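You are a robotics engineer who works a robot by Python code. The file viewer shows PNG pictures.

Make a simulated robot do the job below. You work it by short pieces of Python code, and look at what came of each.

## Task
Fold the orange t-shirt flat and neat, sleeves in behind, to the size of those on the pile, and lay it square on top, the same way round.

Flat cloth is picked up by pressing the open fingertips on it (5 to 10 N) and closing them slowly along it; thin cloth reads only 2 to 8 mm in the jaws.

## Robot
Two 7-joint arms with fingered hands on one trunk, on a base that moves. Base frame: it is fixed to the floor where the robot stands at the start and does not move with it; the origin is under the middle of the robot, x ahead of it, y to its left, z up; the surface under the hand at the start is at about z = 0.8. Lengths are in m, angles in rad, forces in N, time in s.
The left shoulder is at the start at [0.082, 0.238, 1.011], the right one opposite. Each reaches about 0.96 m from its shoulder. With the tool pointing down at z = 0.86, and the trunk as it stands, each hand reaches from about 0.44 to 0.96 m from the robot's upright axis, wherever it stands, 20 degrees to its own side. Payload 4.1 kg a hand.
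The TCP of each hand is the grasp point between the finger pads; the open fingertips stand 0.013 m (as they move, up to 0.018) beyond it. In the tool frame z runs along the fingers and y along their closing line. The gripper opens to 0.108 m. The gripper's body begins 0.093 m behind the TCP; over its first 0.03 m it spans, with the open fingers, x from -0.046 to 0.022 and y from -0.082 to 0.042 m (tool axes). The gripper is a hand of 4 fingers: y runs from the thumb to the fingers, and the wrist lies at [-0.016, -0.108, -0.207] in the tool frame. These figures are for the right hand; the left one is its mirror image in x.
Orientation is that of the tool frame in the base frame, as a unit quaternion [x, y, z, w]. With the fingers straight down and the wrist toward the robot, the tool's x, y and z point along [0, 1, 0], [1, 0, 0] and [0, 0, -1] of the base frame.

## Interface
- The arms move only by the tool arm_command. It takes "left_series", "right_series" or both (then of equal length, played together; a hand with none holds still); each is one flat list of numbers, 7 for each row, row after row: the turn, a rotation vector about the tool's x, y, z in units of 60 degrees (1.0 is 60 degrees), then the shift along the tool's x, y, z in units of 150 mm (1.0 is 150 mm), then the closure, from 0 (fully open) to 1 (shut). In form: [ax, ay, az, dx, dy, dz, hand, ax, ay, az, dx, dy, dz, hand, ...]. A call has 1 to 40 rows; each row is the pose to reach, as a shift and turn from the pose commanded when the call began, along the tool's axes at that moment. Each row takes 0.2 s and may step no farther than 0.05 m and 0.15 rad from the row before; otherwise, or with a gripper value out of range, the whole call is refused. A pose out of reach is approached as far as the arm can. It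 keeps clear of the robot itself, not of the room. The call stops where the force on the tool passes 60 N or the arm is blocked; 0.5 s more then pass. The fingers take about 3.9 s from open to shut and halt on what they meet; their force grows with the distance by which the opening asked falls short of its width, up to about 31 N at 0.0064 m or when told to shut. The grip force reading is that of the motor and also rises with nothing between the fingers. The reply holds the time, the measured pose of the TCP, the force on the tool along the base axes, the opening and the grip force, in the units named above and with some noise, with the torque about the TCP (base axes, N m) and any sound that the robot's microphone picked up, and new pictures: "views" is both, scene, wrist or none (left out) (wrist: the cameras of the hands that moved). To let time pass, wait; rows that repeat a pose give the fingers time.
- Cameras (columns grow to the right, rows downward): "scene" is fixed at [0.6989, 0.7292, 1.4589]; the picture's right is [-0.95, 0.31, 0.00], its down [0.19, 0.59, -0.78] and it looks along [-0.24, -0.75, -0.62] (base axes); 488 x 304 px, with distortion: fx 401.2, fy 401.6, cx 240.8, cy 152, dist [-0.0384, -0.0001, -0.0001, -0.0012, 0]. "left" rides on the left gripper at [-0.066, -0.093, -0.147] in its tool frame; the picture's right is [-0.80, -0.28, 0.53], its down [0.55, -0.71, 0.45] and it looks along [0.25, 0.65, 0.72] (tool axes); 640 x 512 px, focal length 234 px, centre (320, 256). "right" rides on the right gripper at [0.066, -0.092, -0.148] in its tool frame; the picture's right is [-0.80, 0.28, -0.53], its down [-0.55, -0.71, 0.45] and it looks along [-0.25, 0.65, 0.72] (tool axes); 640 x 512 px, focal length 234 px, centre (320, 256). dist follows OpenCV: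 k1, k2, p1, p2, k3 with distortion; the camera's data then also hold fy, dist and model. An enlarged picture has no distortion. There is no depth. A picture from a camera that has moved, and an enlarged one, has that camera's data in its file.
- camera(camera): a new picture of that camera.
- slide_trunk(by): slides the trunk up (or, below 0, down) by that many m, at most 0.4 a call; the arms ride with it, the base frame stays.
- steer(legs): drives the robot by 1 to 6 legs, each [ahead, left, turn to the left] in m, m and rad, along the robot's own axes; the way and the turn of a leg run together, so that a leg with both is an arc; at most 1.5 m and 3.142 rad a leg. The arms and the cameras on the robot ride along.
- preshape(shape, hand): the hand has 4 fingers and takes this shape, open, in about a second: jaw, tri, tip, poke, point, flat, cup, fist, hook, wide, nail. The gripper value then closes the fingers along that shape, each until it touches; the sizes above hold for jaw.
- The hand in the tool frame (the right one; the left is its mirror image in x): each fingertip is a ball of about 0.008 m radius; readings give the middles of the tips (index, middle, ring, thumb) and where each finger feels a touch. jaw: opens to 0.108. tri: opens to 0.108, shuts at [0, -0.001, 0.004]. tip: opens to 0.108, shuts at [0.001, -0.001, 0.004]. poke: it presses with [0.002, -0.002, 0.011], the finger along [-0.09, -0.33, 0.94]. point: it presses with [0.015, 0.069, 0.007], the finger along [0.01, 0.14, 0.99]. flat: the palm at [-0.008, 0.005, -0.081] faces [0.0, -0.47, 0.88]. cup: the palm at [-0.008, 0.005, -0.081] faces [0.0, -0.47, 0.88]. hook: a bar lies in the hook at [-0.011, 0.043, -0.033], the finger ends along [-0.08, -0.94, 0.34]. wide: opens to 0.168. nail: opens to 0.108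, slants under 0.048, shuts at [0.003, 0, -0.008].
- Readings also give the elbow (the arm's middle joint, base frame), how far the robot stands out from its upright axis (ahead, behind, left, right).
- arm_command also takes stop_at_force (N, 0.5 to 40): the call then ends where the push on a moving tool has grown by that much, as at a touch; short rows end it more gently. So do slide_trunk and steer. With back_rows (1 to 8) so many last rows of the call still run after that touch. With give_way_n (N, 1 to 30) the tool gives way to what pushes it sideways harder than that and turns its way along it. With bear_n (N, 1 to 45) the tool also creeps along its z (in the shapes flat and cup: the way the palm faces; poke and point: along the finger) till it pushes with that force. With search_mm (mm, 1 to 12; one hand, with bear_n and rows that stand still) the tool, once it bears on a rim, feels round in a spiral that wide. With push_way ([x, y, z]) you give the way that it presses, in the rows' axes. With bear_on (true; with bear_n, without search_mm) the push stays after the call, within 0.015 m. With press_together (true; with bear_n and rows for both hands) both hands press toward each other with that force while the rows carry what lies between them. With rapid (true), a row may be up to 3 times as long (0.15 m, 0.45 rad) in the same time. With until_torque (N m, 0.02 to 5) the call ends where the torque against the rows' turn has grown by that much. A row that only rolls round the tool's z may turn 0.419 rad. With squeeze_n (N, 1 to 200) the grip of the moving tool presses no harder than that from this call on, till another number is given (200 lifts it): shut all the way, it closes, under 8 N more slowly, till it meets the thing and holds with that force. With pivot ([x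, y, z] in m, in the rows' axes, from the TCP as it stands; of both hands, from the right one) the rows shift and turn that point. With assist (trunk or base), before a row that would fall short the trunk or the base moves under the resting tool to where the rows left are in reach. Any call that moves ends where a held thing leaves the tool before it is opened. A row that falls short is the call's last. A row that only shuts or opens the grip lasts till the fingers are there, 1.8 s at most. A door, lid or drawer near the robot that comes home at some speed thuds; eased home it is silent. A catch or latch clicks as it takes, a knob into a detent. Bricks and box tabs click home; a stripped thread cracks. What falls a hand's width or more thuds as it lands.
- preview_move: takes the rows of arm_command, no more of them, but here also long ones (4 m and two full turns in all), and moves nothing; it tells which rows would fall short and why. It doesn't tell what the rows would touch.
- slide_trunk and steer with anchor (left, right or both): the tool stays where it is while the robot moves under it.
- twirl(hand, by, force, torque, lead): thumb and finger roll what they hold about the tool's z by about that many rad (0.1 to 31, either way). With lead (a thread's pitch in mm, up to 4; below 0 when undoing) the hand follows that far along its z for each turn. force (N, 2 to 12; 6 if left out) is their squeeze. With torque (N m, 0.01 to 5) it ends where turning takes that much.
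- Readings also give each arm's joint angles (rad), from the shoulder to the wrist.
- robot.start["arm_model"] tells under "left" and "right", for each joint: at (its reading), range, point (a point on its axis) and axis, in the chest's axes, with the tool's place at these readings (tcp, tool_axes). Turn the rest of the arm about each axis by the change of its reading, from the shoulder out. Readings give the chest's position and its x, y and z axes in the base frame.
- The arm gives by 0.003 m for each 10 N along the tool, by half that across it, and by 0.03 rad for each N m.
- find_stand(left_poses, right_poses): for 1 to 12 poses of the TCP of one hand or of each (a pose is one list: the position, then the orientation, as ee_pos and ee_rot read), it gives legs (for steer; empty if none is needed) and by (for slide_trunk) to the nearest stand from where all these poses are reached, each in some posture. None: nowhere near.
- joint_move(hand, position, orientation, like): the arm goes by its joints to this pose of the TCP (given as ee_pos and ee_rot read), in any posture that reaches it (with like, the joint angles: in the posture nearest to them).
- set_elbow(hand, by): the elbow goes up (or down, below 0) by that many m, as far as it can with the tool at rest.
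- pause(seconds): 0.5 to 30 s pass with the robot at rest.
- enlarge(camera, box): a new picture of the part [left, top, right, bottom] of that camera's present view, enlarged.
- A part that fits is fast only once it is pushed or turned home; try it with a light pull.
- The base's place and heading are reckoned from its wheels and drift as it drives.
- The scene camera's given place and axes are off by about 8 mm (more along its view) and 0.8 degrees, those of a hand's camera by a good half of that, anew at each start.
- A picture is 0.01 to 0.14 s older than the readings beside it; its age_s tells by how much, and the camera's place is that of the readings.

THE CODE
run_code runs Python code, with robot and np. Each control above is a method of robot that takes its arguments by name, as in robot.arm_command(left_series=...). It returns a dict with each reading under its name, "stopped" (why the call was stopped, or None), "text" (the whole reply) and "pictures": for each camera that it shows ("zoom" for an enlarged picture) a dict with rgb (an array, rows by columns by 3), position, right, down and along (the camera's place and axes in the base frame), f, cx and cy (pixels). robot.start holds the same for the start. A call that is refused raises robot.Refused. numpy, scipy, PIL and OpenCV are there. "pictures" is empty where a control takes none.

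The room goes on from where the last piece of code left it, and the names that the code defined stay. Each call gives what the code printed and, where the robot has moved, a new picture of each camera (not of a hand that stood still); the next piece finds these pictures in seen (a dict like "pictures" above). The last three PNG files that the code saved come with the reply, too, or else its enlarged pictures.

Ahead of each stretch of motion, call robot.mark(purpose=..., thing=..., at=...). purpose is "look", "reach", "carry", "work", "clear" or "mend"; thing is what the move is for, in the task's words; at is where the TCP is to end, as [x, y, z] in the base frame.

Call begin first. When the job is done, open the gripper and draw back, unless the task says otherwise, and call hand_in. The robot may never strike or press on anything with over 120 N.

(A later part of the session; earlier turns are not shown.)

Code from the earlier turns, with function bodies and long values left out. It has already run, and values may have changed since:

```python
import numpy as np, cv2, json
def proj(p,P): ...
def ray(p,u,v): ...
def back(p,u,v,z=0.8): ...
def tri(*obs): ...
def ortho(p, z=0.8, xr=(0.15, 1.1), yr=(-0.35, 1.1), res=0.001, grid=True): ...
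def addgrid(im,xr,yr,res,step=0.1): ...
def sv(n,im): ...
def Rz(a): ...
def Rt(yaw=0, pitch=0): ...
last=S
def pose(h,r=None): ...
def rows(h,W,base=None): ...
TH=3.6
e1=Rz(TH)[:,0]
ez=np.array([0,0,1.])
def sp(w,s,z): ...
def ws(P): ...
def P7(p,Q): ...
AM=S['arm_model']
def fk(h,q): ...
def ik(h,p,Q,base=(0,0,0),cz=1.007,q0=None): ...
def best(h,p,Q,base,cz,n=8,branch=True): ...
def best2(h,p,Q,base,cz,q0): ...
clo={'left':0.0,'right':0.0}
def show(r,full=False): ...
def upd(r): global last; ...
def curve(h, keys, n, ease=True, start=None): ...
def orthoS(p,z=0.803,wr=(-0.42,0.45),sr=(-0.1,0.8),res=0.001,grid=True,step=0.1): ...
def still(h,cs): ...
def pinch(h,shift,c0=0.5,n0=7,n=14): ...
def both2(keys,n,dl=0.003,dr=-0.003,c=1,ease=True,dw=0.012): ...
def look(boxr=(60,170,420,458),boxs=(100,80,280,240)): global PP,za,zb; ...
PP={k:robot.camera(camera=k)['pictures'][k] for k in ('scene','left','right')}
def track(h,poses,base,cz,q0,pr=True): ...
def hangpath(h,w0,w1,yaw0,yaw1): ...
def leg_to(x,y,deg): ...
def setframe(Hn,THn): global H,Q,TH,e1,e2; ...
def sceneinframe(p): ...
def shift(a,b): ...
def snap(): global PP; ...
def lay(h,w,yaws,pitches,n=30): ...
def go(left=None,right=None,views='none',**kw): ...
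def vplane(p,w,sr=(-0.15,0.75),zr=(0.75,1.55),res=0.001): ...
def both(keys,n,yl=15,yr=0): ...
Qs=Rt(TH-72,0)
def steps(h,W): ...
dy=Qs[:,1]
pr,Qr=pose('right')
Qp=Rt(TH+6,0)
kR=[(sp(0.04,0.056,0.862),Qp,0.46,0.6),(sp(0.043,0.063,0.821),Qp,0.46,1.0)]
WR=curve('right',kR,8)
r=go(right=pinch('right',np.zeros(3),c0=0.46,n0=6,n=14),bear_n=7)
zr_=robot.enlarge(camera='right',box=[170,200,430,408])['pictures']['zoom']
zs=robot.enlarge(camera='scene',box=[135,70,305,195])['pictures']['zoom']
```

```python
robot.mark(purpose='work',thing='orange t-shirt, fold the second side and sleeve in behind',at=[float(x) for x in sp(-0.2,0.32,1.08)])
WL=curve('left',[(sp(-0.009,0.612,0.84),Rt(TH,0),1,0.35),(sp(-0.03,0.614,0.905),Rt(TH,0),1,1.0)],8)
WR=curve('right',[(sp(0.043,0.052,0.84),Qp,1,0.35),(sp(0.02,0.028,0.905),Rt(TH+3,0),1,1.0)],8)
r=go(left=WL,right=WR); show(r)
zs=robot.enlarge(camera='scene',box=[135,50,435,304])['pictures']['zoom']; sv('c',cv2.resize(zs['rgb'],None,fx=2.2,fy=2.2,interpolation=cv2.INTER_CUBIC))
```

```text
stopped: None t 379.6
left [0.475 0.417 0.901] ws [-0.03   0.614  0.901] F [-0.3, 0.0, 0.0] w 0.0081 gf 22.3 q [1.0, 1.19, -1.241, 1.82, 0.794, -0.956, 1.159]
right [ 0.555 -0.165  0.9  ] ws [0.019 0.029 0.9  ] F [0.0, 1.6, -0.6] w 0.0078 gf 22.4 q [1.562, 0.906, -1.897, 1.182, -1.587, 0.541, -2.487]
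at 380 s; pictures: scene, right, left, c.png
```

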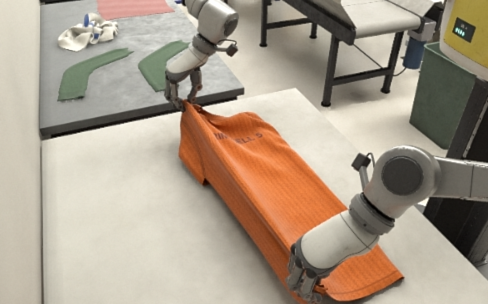

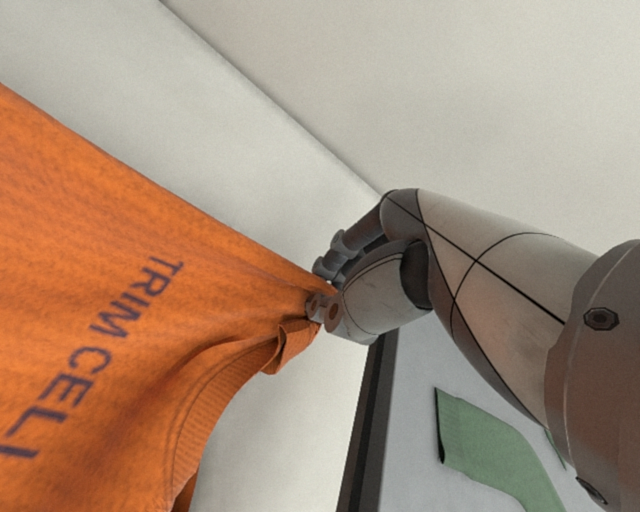

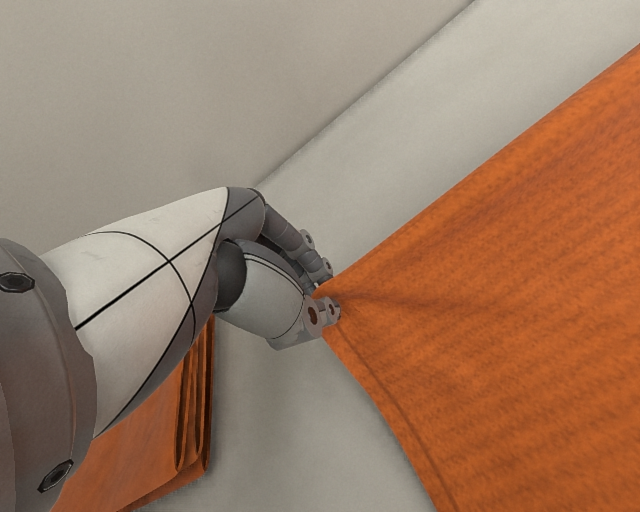

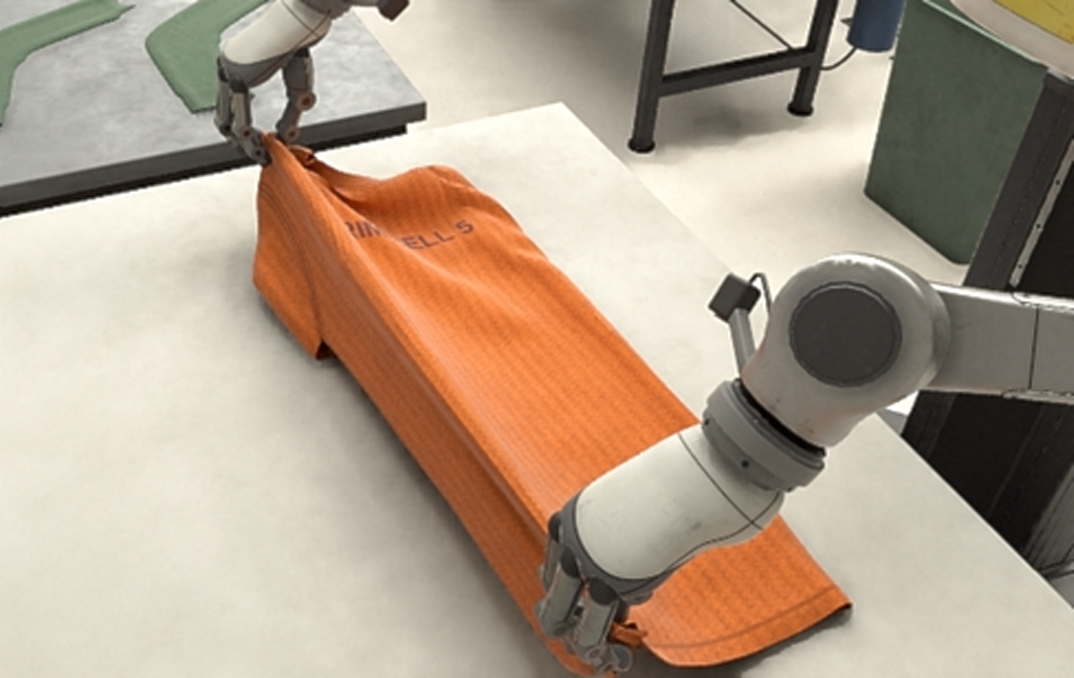

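```python
kL=[(sp(-0.11,0.617,0.99),Rt(TH,-3),1,0.48),(sp(-0.205,0.618,1.075),Rt(TH,-9),1,1.0)]
kR=[(sp(-0.075,0.02,1.0),Rt(TH,-2),1,0.48),(sp(-0.19,0.015,1.10),Rt(TH,-5),1,1.0)]
WL=curve('left',kL,15);WR=curve('right',kR,15)
pv=robot.preview_move(left_series=rows('left',WL),right_series=rows('right',WR)); print(pv['text'][:300])
if pv['text'].startswith('every'):
    r=go(left=WL,right=WR); show(r)
    snap()
    zs=robot.enlarge(camera='scene',box=[180,20,480,304])['pictures']['zoom']; sv('a',cv2.resize(zs['rgb'],None,fx=2.2,fy=2.2,interpolation=cv2.INTER_CUBIC))
    zs=robot.enlarge(camera='scene',box=[200,20,360,190])['pictures']['zoom']; sv('b',cv2.resize(zs['rgb'],None,fx=2.2,fy=2.2,interpolation=cv2.INTER_CUBIC))
    zr_=robot.enlarge(camera='right',box=[60,220,360,460])['pictures']['zoom']; sv('c',cv2.resize(zr_['rgb'],None,fx=1.5,fy=1.5,interpolation=cv2.INTER_CUBIC))
```

```text
every row is in reach
left fingertips at the last pose, as now bent (base frame): [[0.311, 0.405, 1.07], [0.311, 0.422, 1.07], [0.306, 0.44, 1.073], [0.294, 0.41, 1.075]]
right fingertips at the last pose, as now bent (base frame): [[0.358, -0.181, 1.096], [0.359, -0.199, 1.096], [0.355, -0.217, 1.1
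stopped: None t 384.0
left [0.298 0.411 1.076] ws [-0.207  0.618  1.076] F [-0.5, -3.6, -0.1] w 0.0076 gf 21.9 q [1.215, 1.63, -1.082, 2.381, 1.314, -1.251, 1.173]
right [ 0.345 -0.189  1.101] ws [-0.191  0.016  1.101] F [1.5, 2.9, -1.1] w 0.0076 gf 22.5 q [2.039, 1.419, -1.93, 1.937, -1.587, 0.956, -2.238]
at 385 s; pictures: scene, right, left, a.png, b.png, c.png
```

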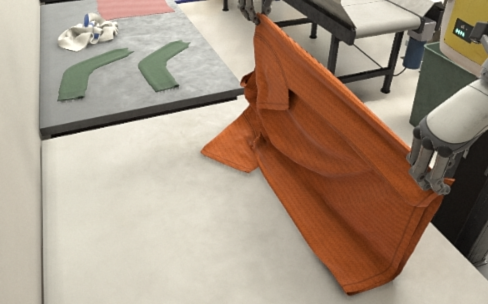

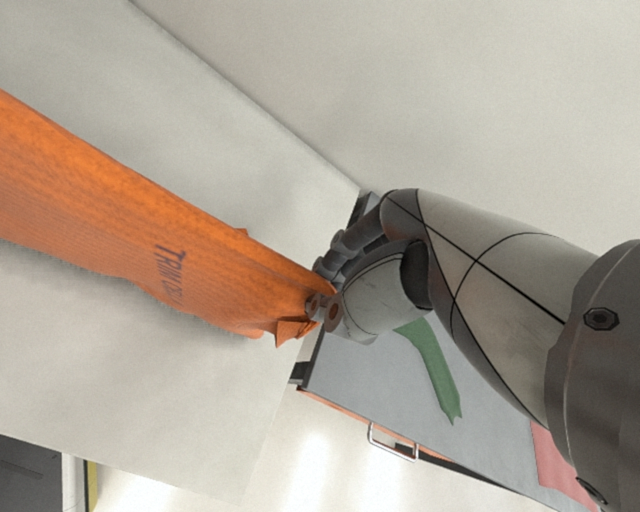

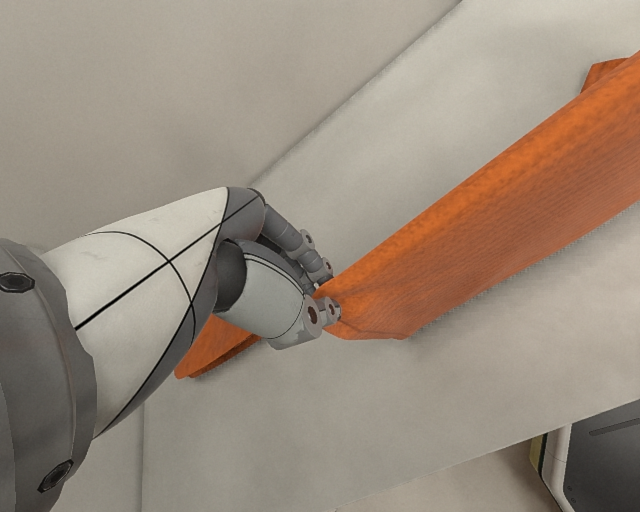

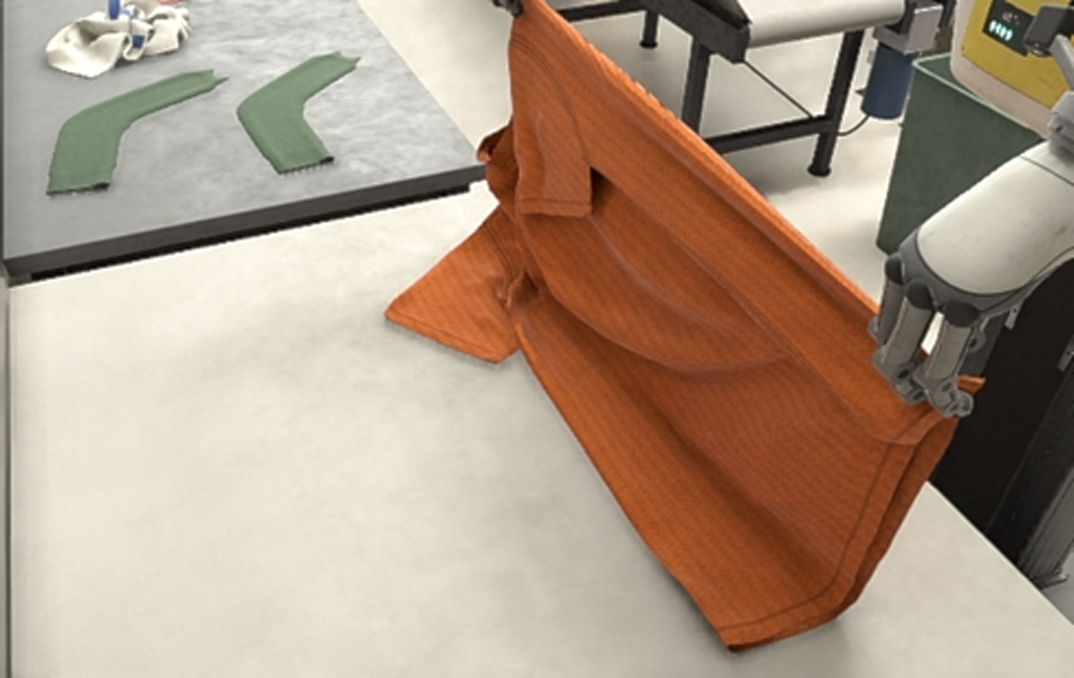

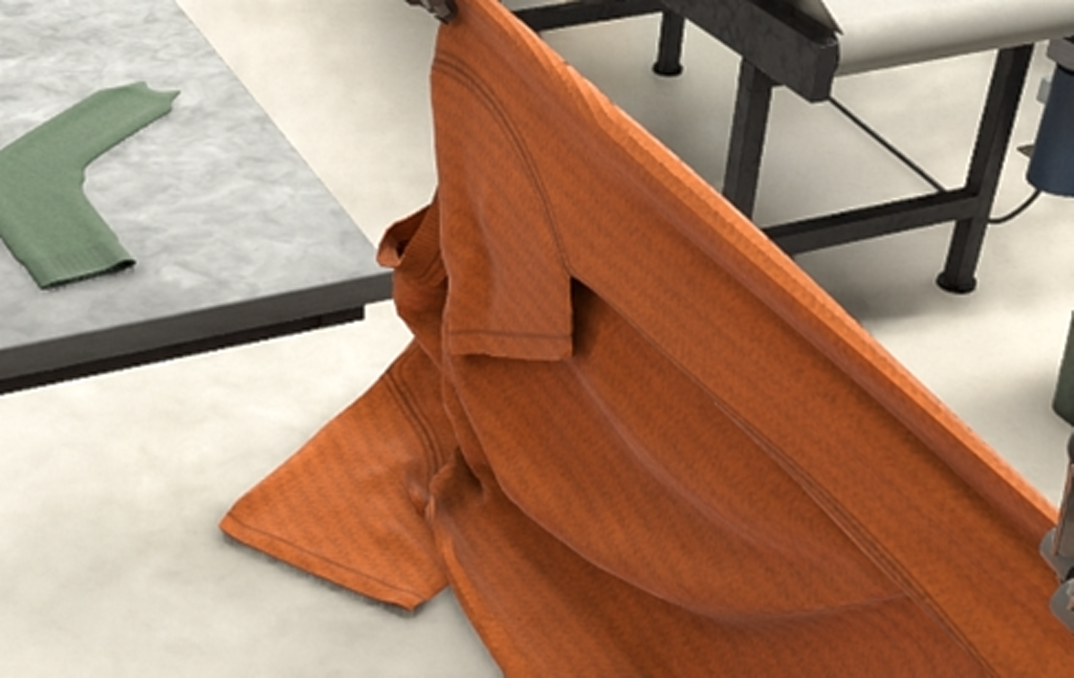

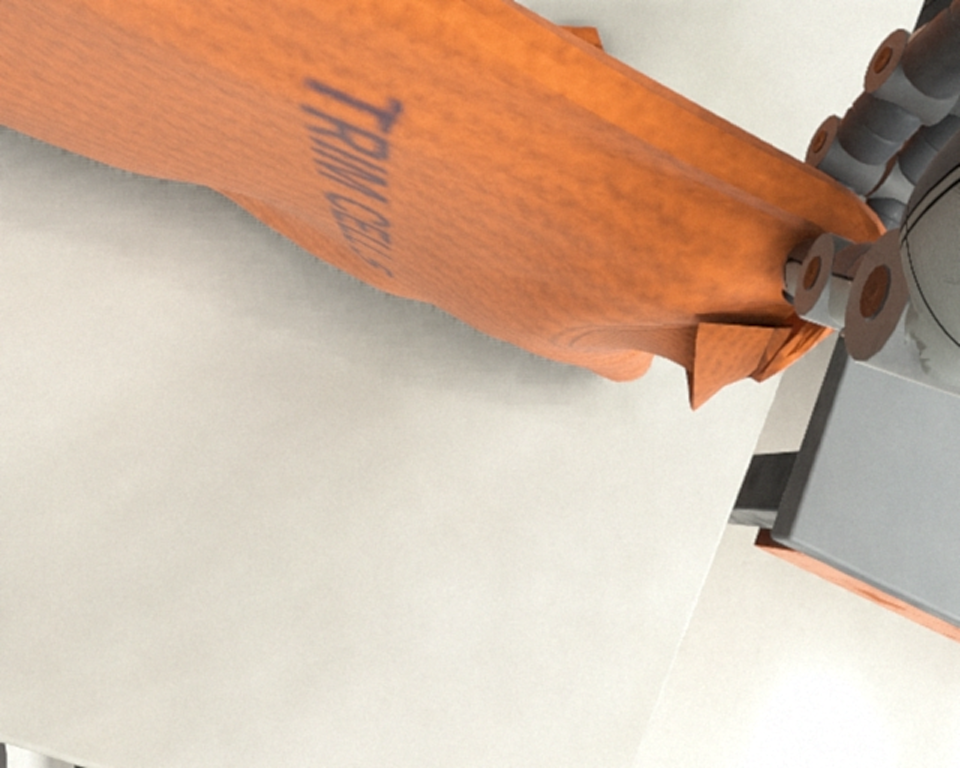

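```python
sv('a',orthoS(PP['scene'],z=0.805,wr=(-0.35,0.15),sr=(-0.1,0.75),res=0.001,step=0.05))
sv('b',vplane(PP['scene'],-0.185,sr=(-0.1,0.7),zr=(0.78,1.15),res=0.0008))
im=np.hstack([orthoS(PP['left'],z=0.805,wr=(-0.35,0.15),sr=(0.3,0.75),res=0.001,step=0.05),orthoS(PP['right'],z=0.805,wr=(-0.35,0.15),sr=(-0.1,0.45),res=0.001,step=0.05)])
sv('c',im)
```

```text
at 385 s; pictures: a.png, b.png, c.png
```

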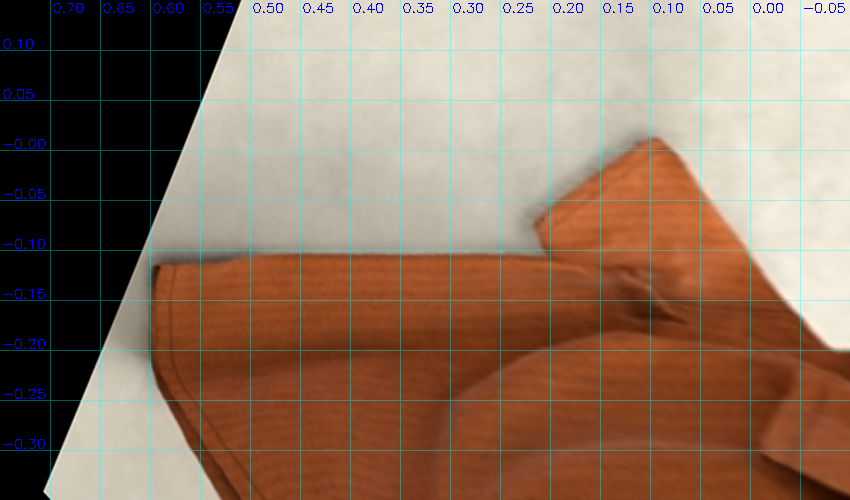

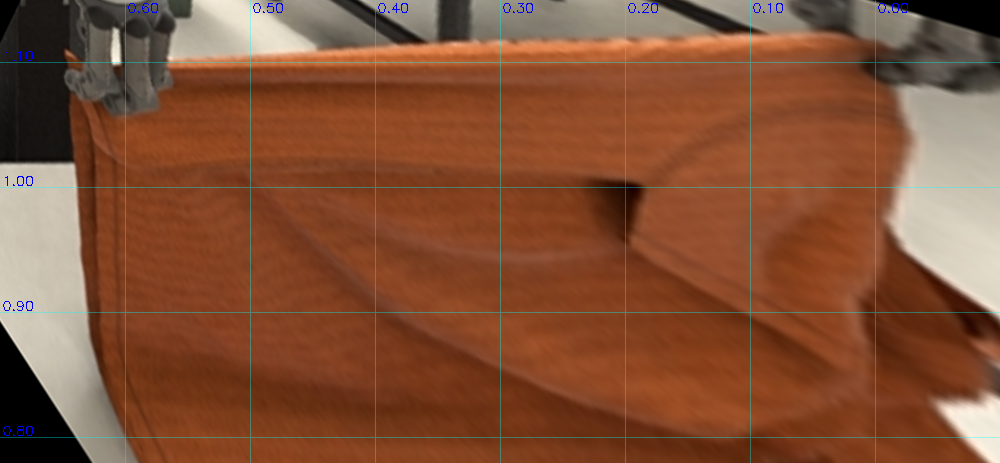

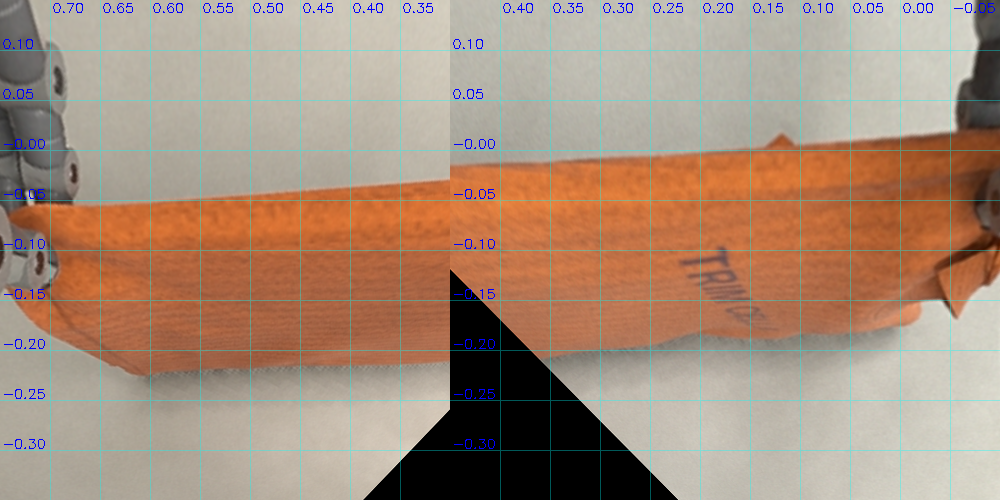

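```python
robot.mark(purpose='work',thing='orange t-shirt, lay the second fold',at=[float(x) for x in sp(0.06,0.32,0.826)])
kL=[(sp(-0.088,0.618,0.945),Rt(TH,-4),1,0.5),(sp(0.0,0.618,0.855),Rt(TH,-4),1,0.85),(sp(0.038,0.618,0.826),Rt(TH,-6),1,1.0)]
kR=[(sp(-0.058,0.016,0.95),Rt(TH-2,2),1,0.5),(sp(0.036,0.016,0.856),Rt(TH-3,2),1,0.85),(sp(0.078,0.016,0.827),Rt(TH-4,0),1,1.0)]
WL=curve('left',kL,22);WR=curve('right',kR,22)
pv=robot.preview_move(left_series=rows('left',WL),right_series=rows('right',WR)); print(pv['text'][:300])
if pv['text'].startswith('every'):
    r=go(left=WL,right=WR); show(r)
    snap()
    sv('a',orthoS(PP['scene'],z=0.808,wr=(-0.35,0.2),sr=(-0.1,0.75),res=0.001,step=0.05))
    zs=robot.enlarge(camera='scene',box=[140,60,440,304])['pictures']['zoom']; sv('c',cv2.resize(zs['rgb'],None,fx=2,fy=2,interpolation=cv2.INTER_CUBIC))
```

```text
every row is in reach
left fingertips at the last pose, as now bent (base frame): [[0.555, 0.418, 0.82], [0.554, 0.436, 0.819], [0.549, 0.454, 0.822], [0.538, 0.423, 0.823]]
right fingertips at the last pose, as now bent (base frame): [[0.628, -0.168, 0.823], [0.628, -0.186, 0.823], [0.623, -0.203, 
stopped: None t 389.9
left [0.544 0.424 0.825] ws [0.039 0.618 0.825] F [-0.6, -3.2, 1.5] w 0.007 gf 21.8 q [1.061, 0.949, -1.316, 1.367, 0.991, -0.852, 0.902]
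right [ 0.616 -0.175  0.828] ws [0.08  0.016 0.828] F [-1.6, 2.7, 0.7] w 0.0076 gf 21.8 q [1.384, 0.696, -1.808, 0.759, -1.484, 0.532, -2.637]
at 390 s; pictures: scene, right, left, a.png, c.png
```

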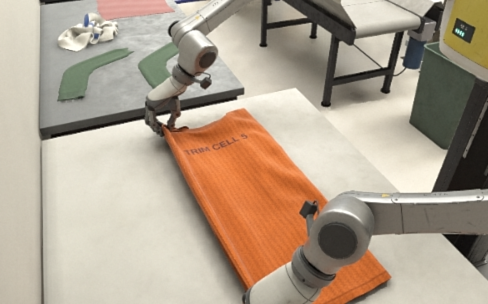

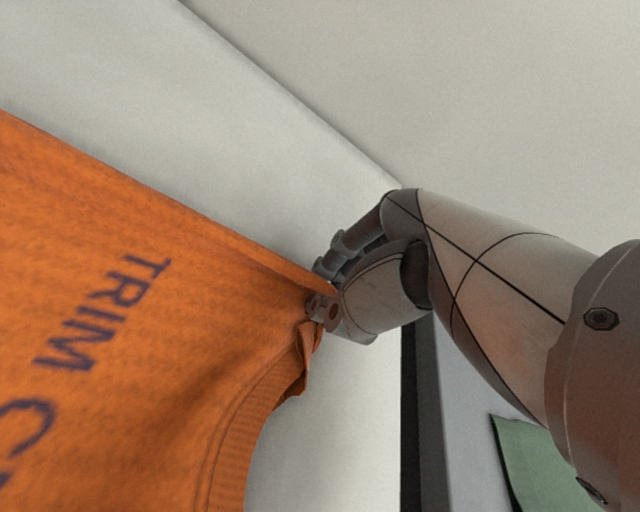

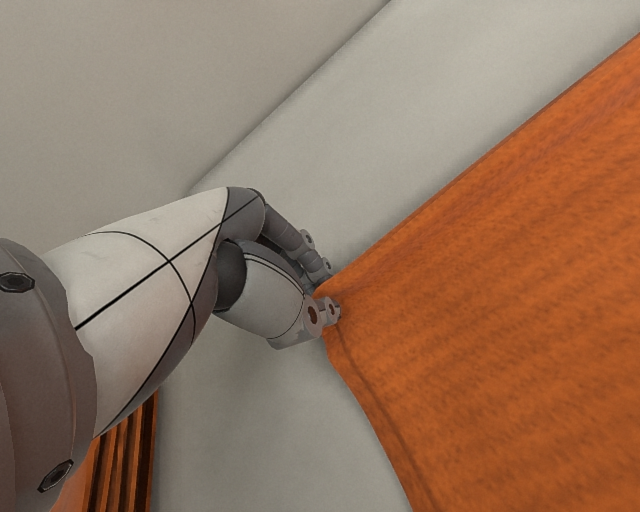

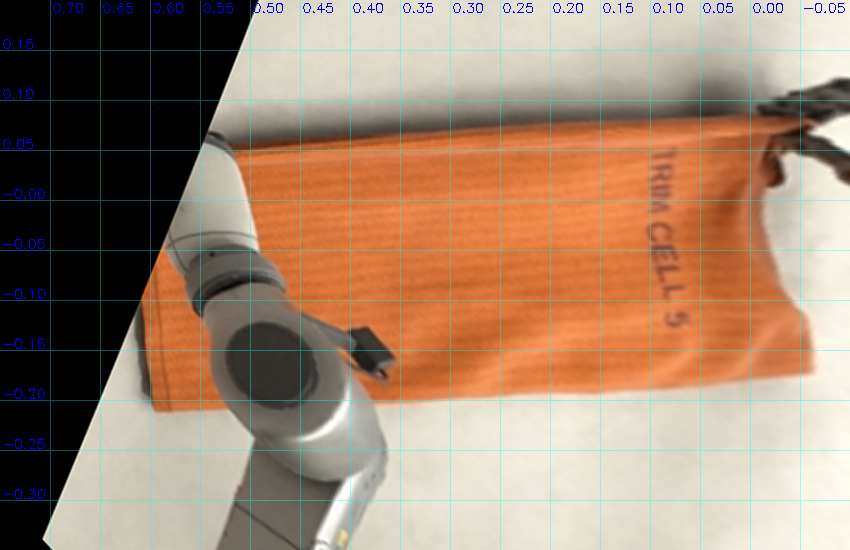

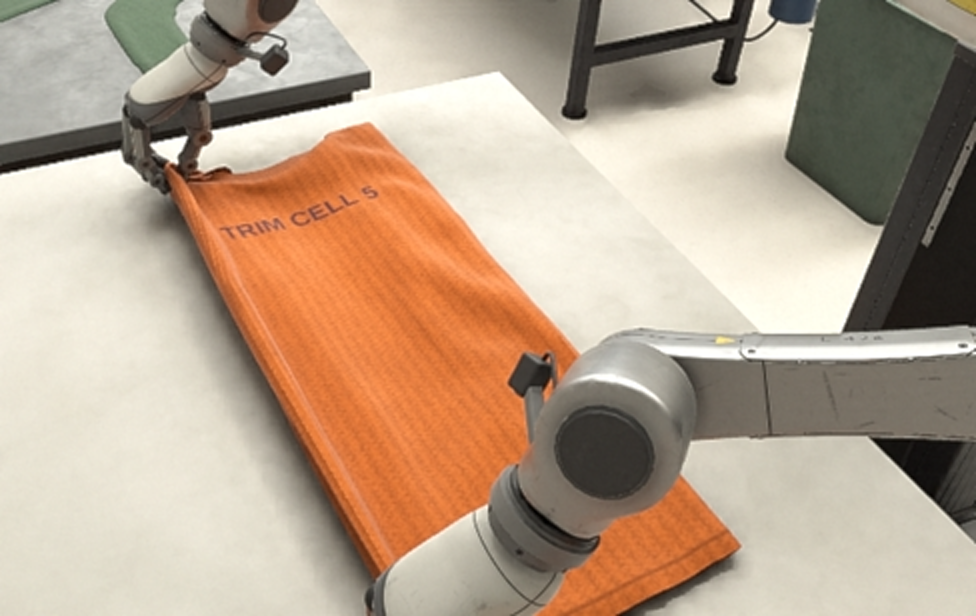

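```python
robot.mark(purpose='clear',thing='orange t-shirt',at=[float(x) for x in sp(0.03,0.31,0.95)])
pl,Ql=pose('left');pr,Qr=pose('right')
WL=[(pl+e1*0.0035*i+ez*0.0004*i,Ql,1-0.05*i) for i in range(1,8)]
WR=[(pr+e1*0.0035*i+ez*0.0004*i,Qr,1-0.05*i) for i in range(1,8)]
cl=dict(clo); clo['left']=clo['right']=0.65
WL+=curve('left',[(sp(0.082,0.620,0.838),Rt(TH,-2),0.62,0.25),(sp(0.075,0.622,0.89),Rt(TH,2),0.5,0.55),(sp(0.0,0.62,0.96),Rt(TH,0),0.35,1)],11,start=WL[-1][:2])
WR+=curve('right',[(sp(0.121,0.012,0.84),Rt(TH-4,7),0.62,0.25),(sp(0.112,0.005,0.89),Rt(TH-4,10),0.5,0.55),(sp(0.02,-0.02,0.97),Rt(TH-4,3),0.35,1)],11,start=WR[-1][:2])
clo.update(cl)
pv=robot.preview_move(left_series=rows('left',WL),right_series=rows('right',WR)); print(pv['text'][:300]); print(steps('left',WL),steps('right',WR))
if pv['text'].startswith('every'):
    r=go(left=WL,right=WR); show(r)
    snap()
    im=np.hstack([orthoS(PP['left'],z=0.808,wr=(-0.25,0.2),sr=(0.3,0.72),res=0.0007,step=0.05),orthoS(PP['right'],z=0.808,wr=(-0.25,0.2),sr=(-0.1,0.4),res=0.0007,step=0.05)])
    sv('a',im)
    sv('b',orthoS(PP['scene'],z=0.808,wr=(-0.35,0.2),sr=(-0.1,0.75),res=0.001,step=0.05))
    zs=robot.enlarge(camera='scene',box=[140,60,440,304])['pictures']['zoom']; sv('c',cv2.resize(zs['rgb'],None,fx=2,fy=2,interpolation=cv2.INTER_CUBIC))
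```

```text
every row is in reach
left fingertips at the last pose, as now bent (base frame): [[0.516, 0.417, 0.956], [0.515, 0.435, 0.955], [0.51, 0.453, 0.959], [0.499, 0.422, 0.957]]
right fingertips at the last pose, as now bent (base frame): [[0.571, -0.206, 0.966], [0.57, -0.224, 0.966], [0.565, -0.242, 0
(np.float64(0.023), 0.027) (np.float64(0.028), 0.045)
stopped: None t 394.8
left [0.505 0.424 0.96 ] ws [0.   0.62 0.96] F [-0.3, -1.0, 2.0] w 0.0689 gf 0.1 q [1.136, 1.203, -1.248, 1.761, 0.942, -0.984, 1.058]
right [ 0.558 -0.213  0.969] ws [ 0.02  -0.02   0.969] F [-0.2, -1.3, -0.1] w 0.068 gf 0.0 q [1.681, 1.028, -1.937, 1.265, -1.63, 0.599, -2.358]
at 395 s; pictures: scene, right, left, a.png, b.png, c.png
```

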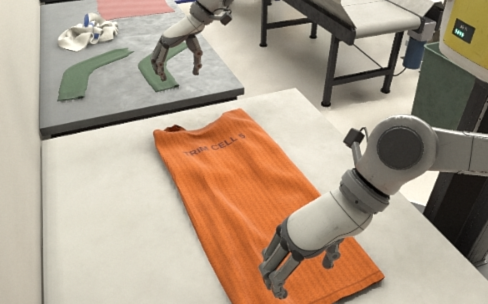

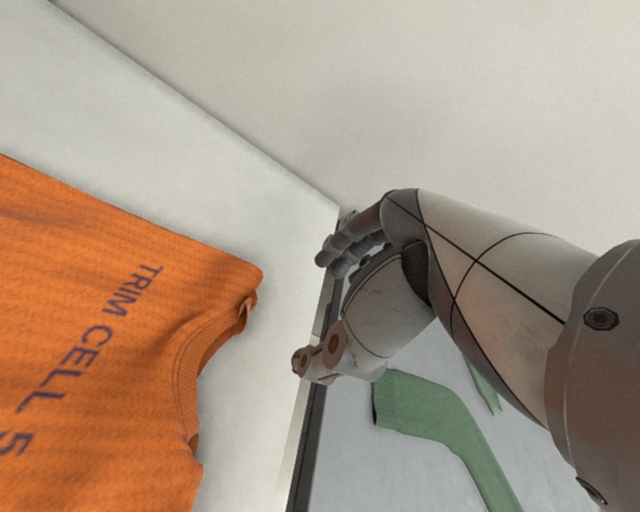

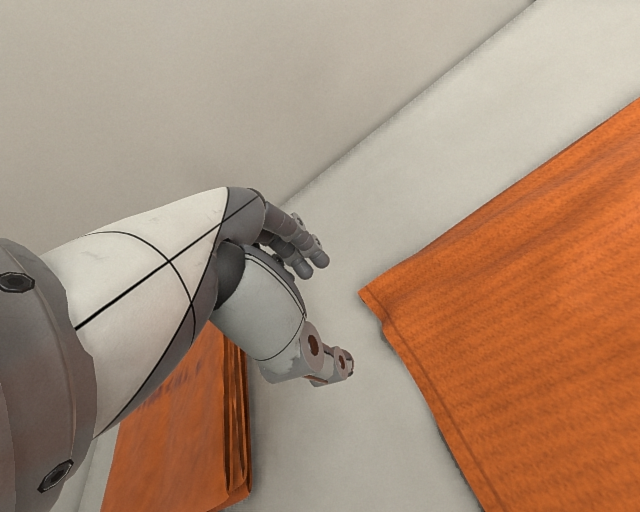

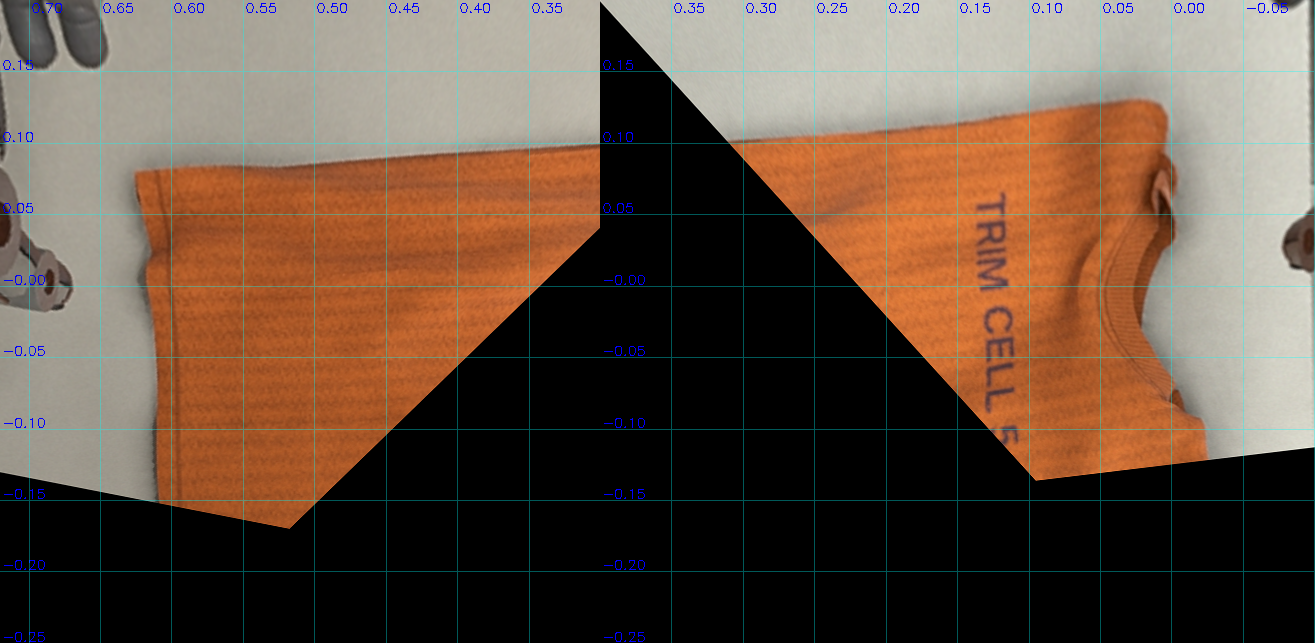

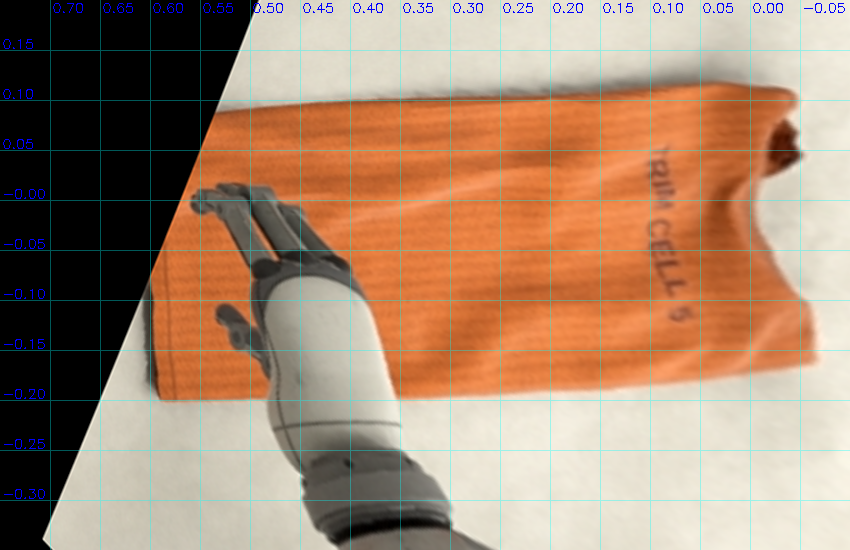

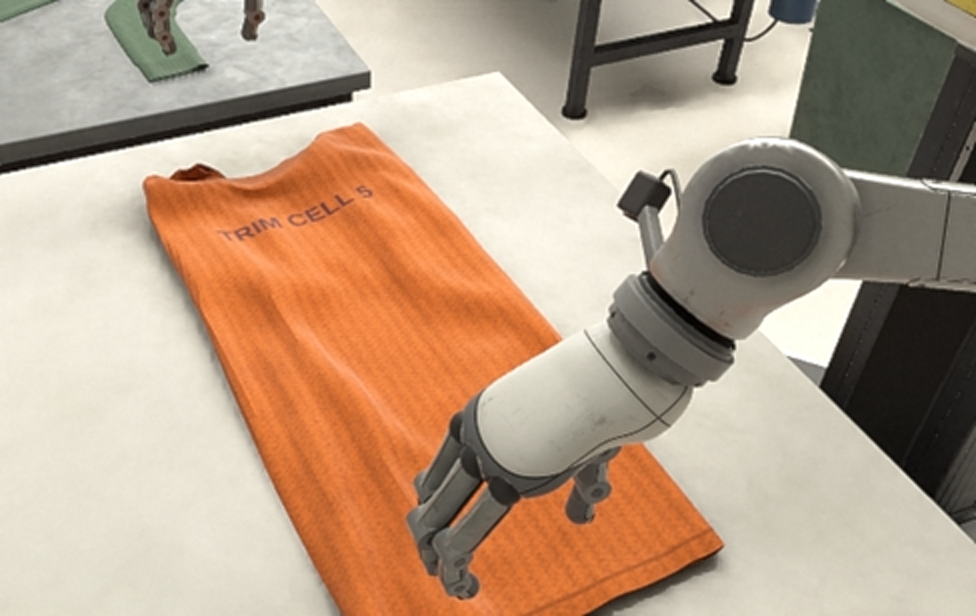

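```python
print({k:v for k,v in last.items() if 'stand' in k or 'out' in k})
YS=TH-86.8
PLf=sp(0.066,0.300,0.814); PRn=sp(-0.158,0.2876,0.814)
np.set_printoptions(precision=2)
def ev(base,cz,pr=False):
    out=[]
    for h,P,q0 in (('left',PLf,last['left_joint angles']),('right',PRn,last['right_joint angles'])):
        hd=base[2]
        poses=[(P+ez*0.15,Rt(hd+(YS-hd)*t,0)) for t in (0.0,0.25,0.5,0.75,1.0)]+[(P+ez*0.05,Rt(YS,0)),(P,Rt(YS,0))]
        q=track(h,poses,base,cz,q0,pr=False)
        rg=np.array(AM[h]['range']); mg=np.minimum(q-rg[:,0],rg[:,1]-q).min()
        Rb=Rz(base[2]); c=np.array([base[0],base[1],cz])+Rb@np.array([0.008,0.002,-0.005])
        a,B,J=fk(h,q); err=np.linalg.norm(Rb@a+c-P)
        out.append((q,round(mg,2),round(err,3),ws((J@Rb.T+c)[3])))
    return out
for wb,sb,hd in ((-0.64,0.45,-20),(-0.64,0.55,-25),(-0.64,0.62,-35),(-0.64,0.72,-45),(-0.62,0.55,-10),(-0.62,0.65,0)):
    b=sp(wb,sb,0)
    for cz in (1.2,):
        o=ev((b[0],b[1],TH+hd),cz); print(wb,sb,hd,cz); print('  L',o[0]); print('  R',o[1])
```

```text
{'stands out': [0.86, 0.29, 0.61, 0.53], "left joints allow a turn about the tool's z of": [1.92, -2.443], "right joints allow a turn about the tool's z of": [1.92, -0.175], 'left hand out of reach, approached as far as the arm can': 'row 1'}
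-0.64 0.45 -20 1.2
  L (array([ 1.09,  0.73, -1.23,  1.46,  1.51, -0.78, -0.33]), np.float64(1.06), np.float64(0.0), array([-0.11,  0.69,  1.1 ]))
  R (array([ 1.71,  0.17, -1.96,  1.47, -1.63,  1.49, -0.35]), np.float64(0.52), np.float64(0.0), array([-0.25,  0.15,  1.24]))
-0.64 0.55 -25 1.2
  L (array([ 1.13,  0.63, -1.24,  1.33,  1.46, -0.76, -0.24]), np.float64(1.03), np.float64(0.0), array([-0.09,  0.7 ,  1.1 ]))
  R (array([ 1.65,  0.31, -1.92,  1.51, -1.78,  1.49, -0.49]), np.float64(0.52), np.float64(0.0), array([-0.29,  0.16,  1.23]))
-0.64 0.62 -35 1.2
  L (array([ 1.11,  0.73, -1.25,  1.35,  1.42, -0.71, -0.12]), np.float64(1.13), np.float64(0.0), array([-0.06,  0.71,  1.1 ]))
  R (array([ 1.67,  0.25, -1.91,  1.38, -1.82,  1.42, -0.7 ]), np.float64(0.58), np.float64(0.0), array([-0.35,  0.2 ,  1.23]))
-0.64 0.72 -45 1.2
  L (array([ 1.1 ,  0.75, -1.24,  1.23,  1.42, -0.7 , -0.07]), np.float64(1.15), np.float64(0.0), array([-0.05,  0.72,  1.1 ]))
  R (array([ 1.69,  0.17, -1.98,  1.16, -1.79,  1.26, -0.97]), np.float64(0.58), np.float64(0.0), array([-0.41,  0.28,  1.23]))
-0.62 0.55 -10 1.2
  L (array([ 1.24,  0.21, -1.21,  1.  ,  1.51, -0.85, -0.45]), np.float64(0.61), np.float64(0.0), array([-0.13,  0.67,  1.09]))
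  R (array([ 1.6 ,  0.62, -1.99,  1.81, -1.8 ,  1.49, -0.25]), np.float64(0.51), np.float64(0.0), array([-0.21,  0.15,  1.24]))
-0.62 0.65 0 1.2
  L (array([ 1.43, -0.34, -1.14,  0.37,  1.59, -0.73, -0.72]), np.float64(0.06), np.float64(0.032), array([-0.24,  0.65,  1.11]))
  R (array([ 1.53,  1.07, -2.07,  1.98, -1.96,  1.42, -0.31]), np.float64(0.49), np.float64(0.0), array([-0.23,  0.17,  1.26]))
at 395 s; pictures: none, as the robot has not moved
```

```python
np.set_printoptions(precision=3)
PPold=dict(PP)
robot.mark(purpose='reach',thing='orange t-shirt, midline of the strip',at=[float(x) for x in (PLf+PRn)/2])
b=sp(-0.64,0.55,0)
lg=leg_to(b[0],b[1],TH-25); print(lg)
r=upd(robot.steer(legs=[lg])); show(r); print(r['robot x, y, heading'])
QS=Rt(YS,0)
WL=curve('left',[(sp(0.066,0.335,0.92),QS,0.2,1.0)],14)
WR=curve('right',[(sp(-0.158,0.322,0.92),QS,0.2,1.0)],14)
print(steps('left',WL),steps('right',WR))
pv=robot.preview_move(left_series=rows('left',WL),right_series=rows('right',WR)); print(pv['text'][:500])
```

```text
[0.04917165231786753, 0.27195289622020297, -0.3929186536296994]
stopped: None t 397.2
left [0.683 0.371 0.959] ws [0.176 0.557 0.959] F [0.0, 1.1, 0.6] w 0.0689 gf 0.1 q [1.136, 1.204, -1.248, 1.761, 0.944, -0.984, 1.056]
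right [ 0.49 -0.24  0.97] ws [-0.049 -0.042  0.97 ] F [0.2, -0.9, 0.0] w 0.068 gf 0.0 q [1.681, 1.028, -1.936, 1.264, -1.628, 0.599, -2.36]
[-0.1279, 0.3187, -0.378]
(np.float64(0.022), 0.1) (np.float64(0.034), 0.094)
every row is in reach
left fingertips at the last pose, as now bent (base frame): [[0.581, 0.1, 0.915], [0.6, 0.102, 0.914], [0.618, 0.103, 0.92], [0.586, 0.186, 0.917]]
right fingertips at the last pose, as now bent (base frame): [[0.375, 0.077, 0.916], [0.356, 0.074, 0.916], [0.338, 0.072, 0.919], [0.352, 0.16, 0.917]]
at 397 s; pictures: scene, right, left
```

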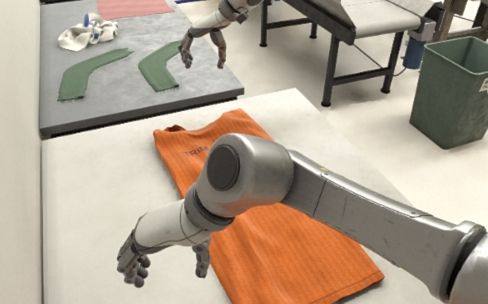

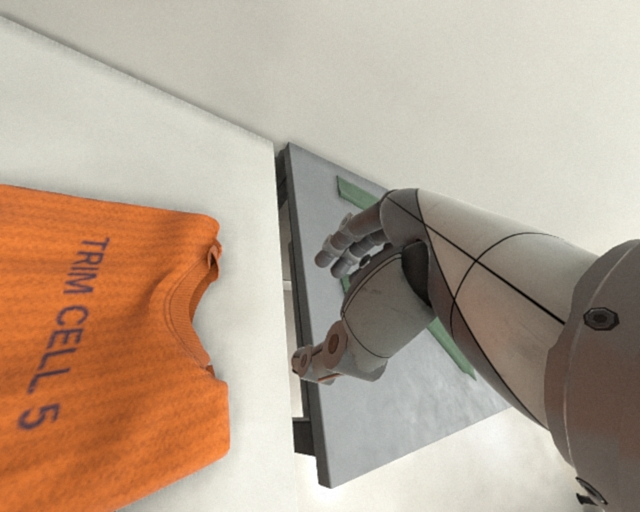

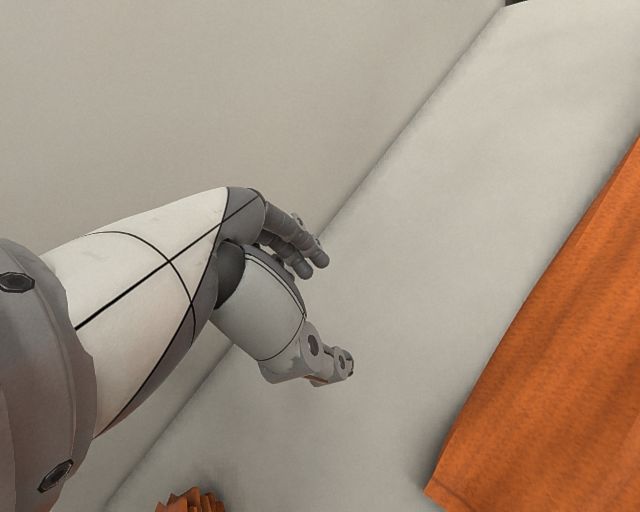

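```python
snap(); PA=dict(PP)
r=go(left=WL,right=WR); show(r)
snap()
im=np.hstack([orthoS(PA['left'],z=0.812,wr=(-0.25,0.2),sr=(0.3,0.72),res=0.0007,step=0.05),orthoS(PA['right'],z=0.815,wr=(-0.25,0.2),sr=(-0.1,0.4),res=0.0007,step=0.05)])
sv('a',im)
sv('b',orthoS(PP['left'],z=0.812,wr=(-0.25,0.2),sr=(-0.1,0.55),res=0.0007,step=0.05))
sv('c',orthoS(PP['right'],z=0.812,wr=(-0.25,0.2),sr=(-0.1,0.55),res=0.0007,step=0.05))
```

```text
stopped: None t 400.9
left [0.585 0.142 0.92 ] ws [0.066 0.334 0.92 ] F [0.3, 1.4, -0.1] w 0.0874 gf 0.0 q [1.283, 0.824, -1.286, 1.546, 1.571, -0.806, -0.15]
right [0.361 0.118 0.92 ] ws [-0.159  0.322  0.92 ] F [1.0, -1.1, 0.5] w 0.0846 gf 0.1 q [1.848, 0.344, -1.854, 1.597, -1.609, 1.566, -0.49]
at 401 s; pictures: scene, right, left, a.png, b.png, c.png
```

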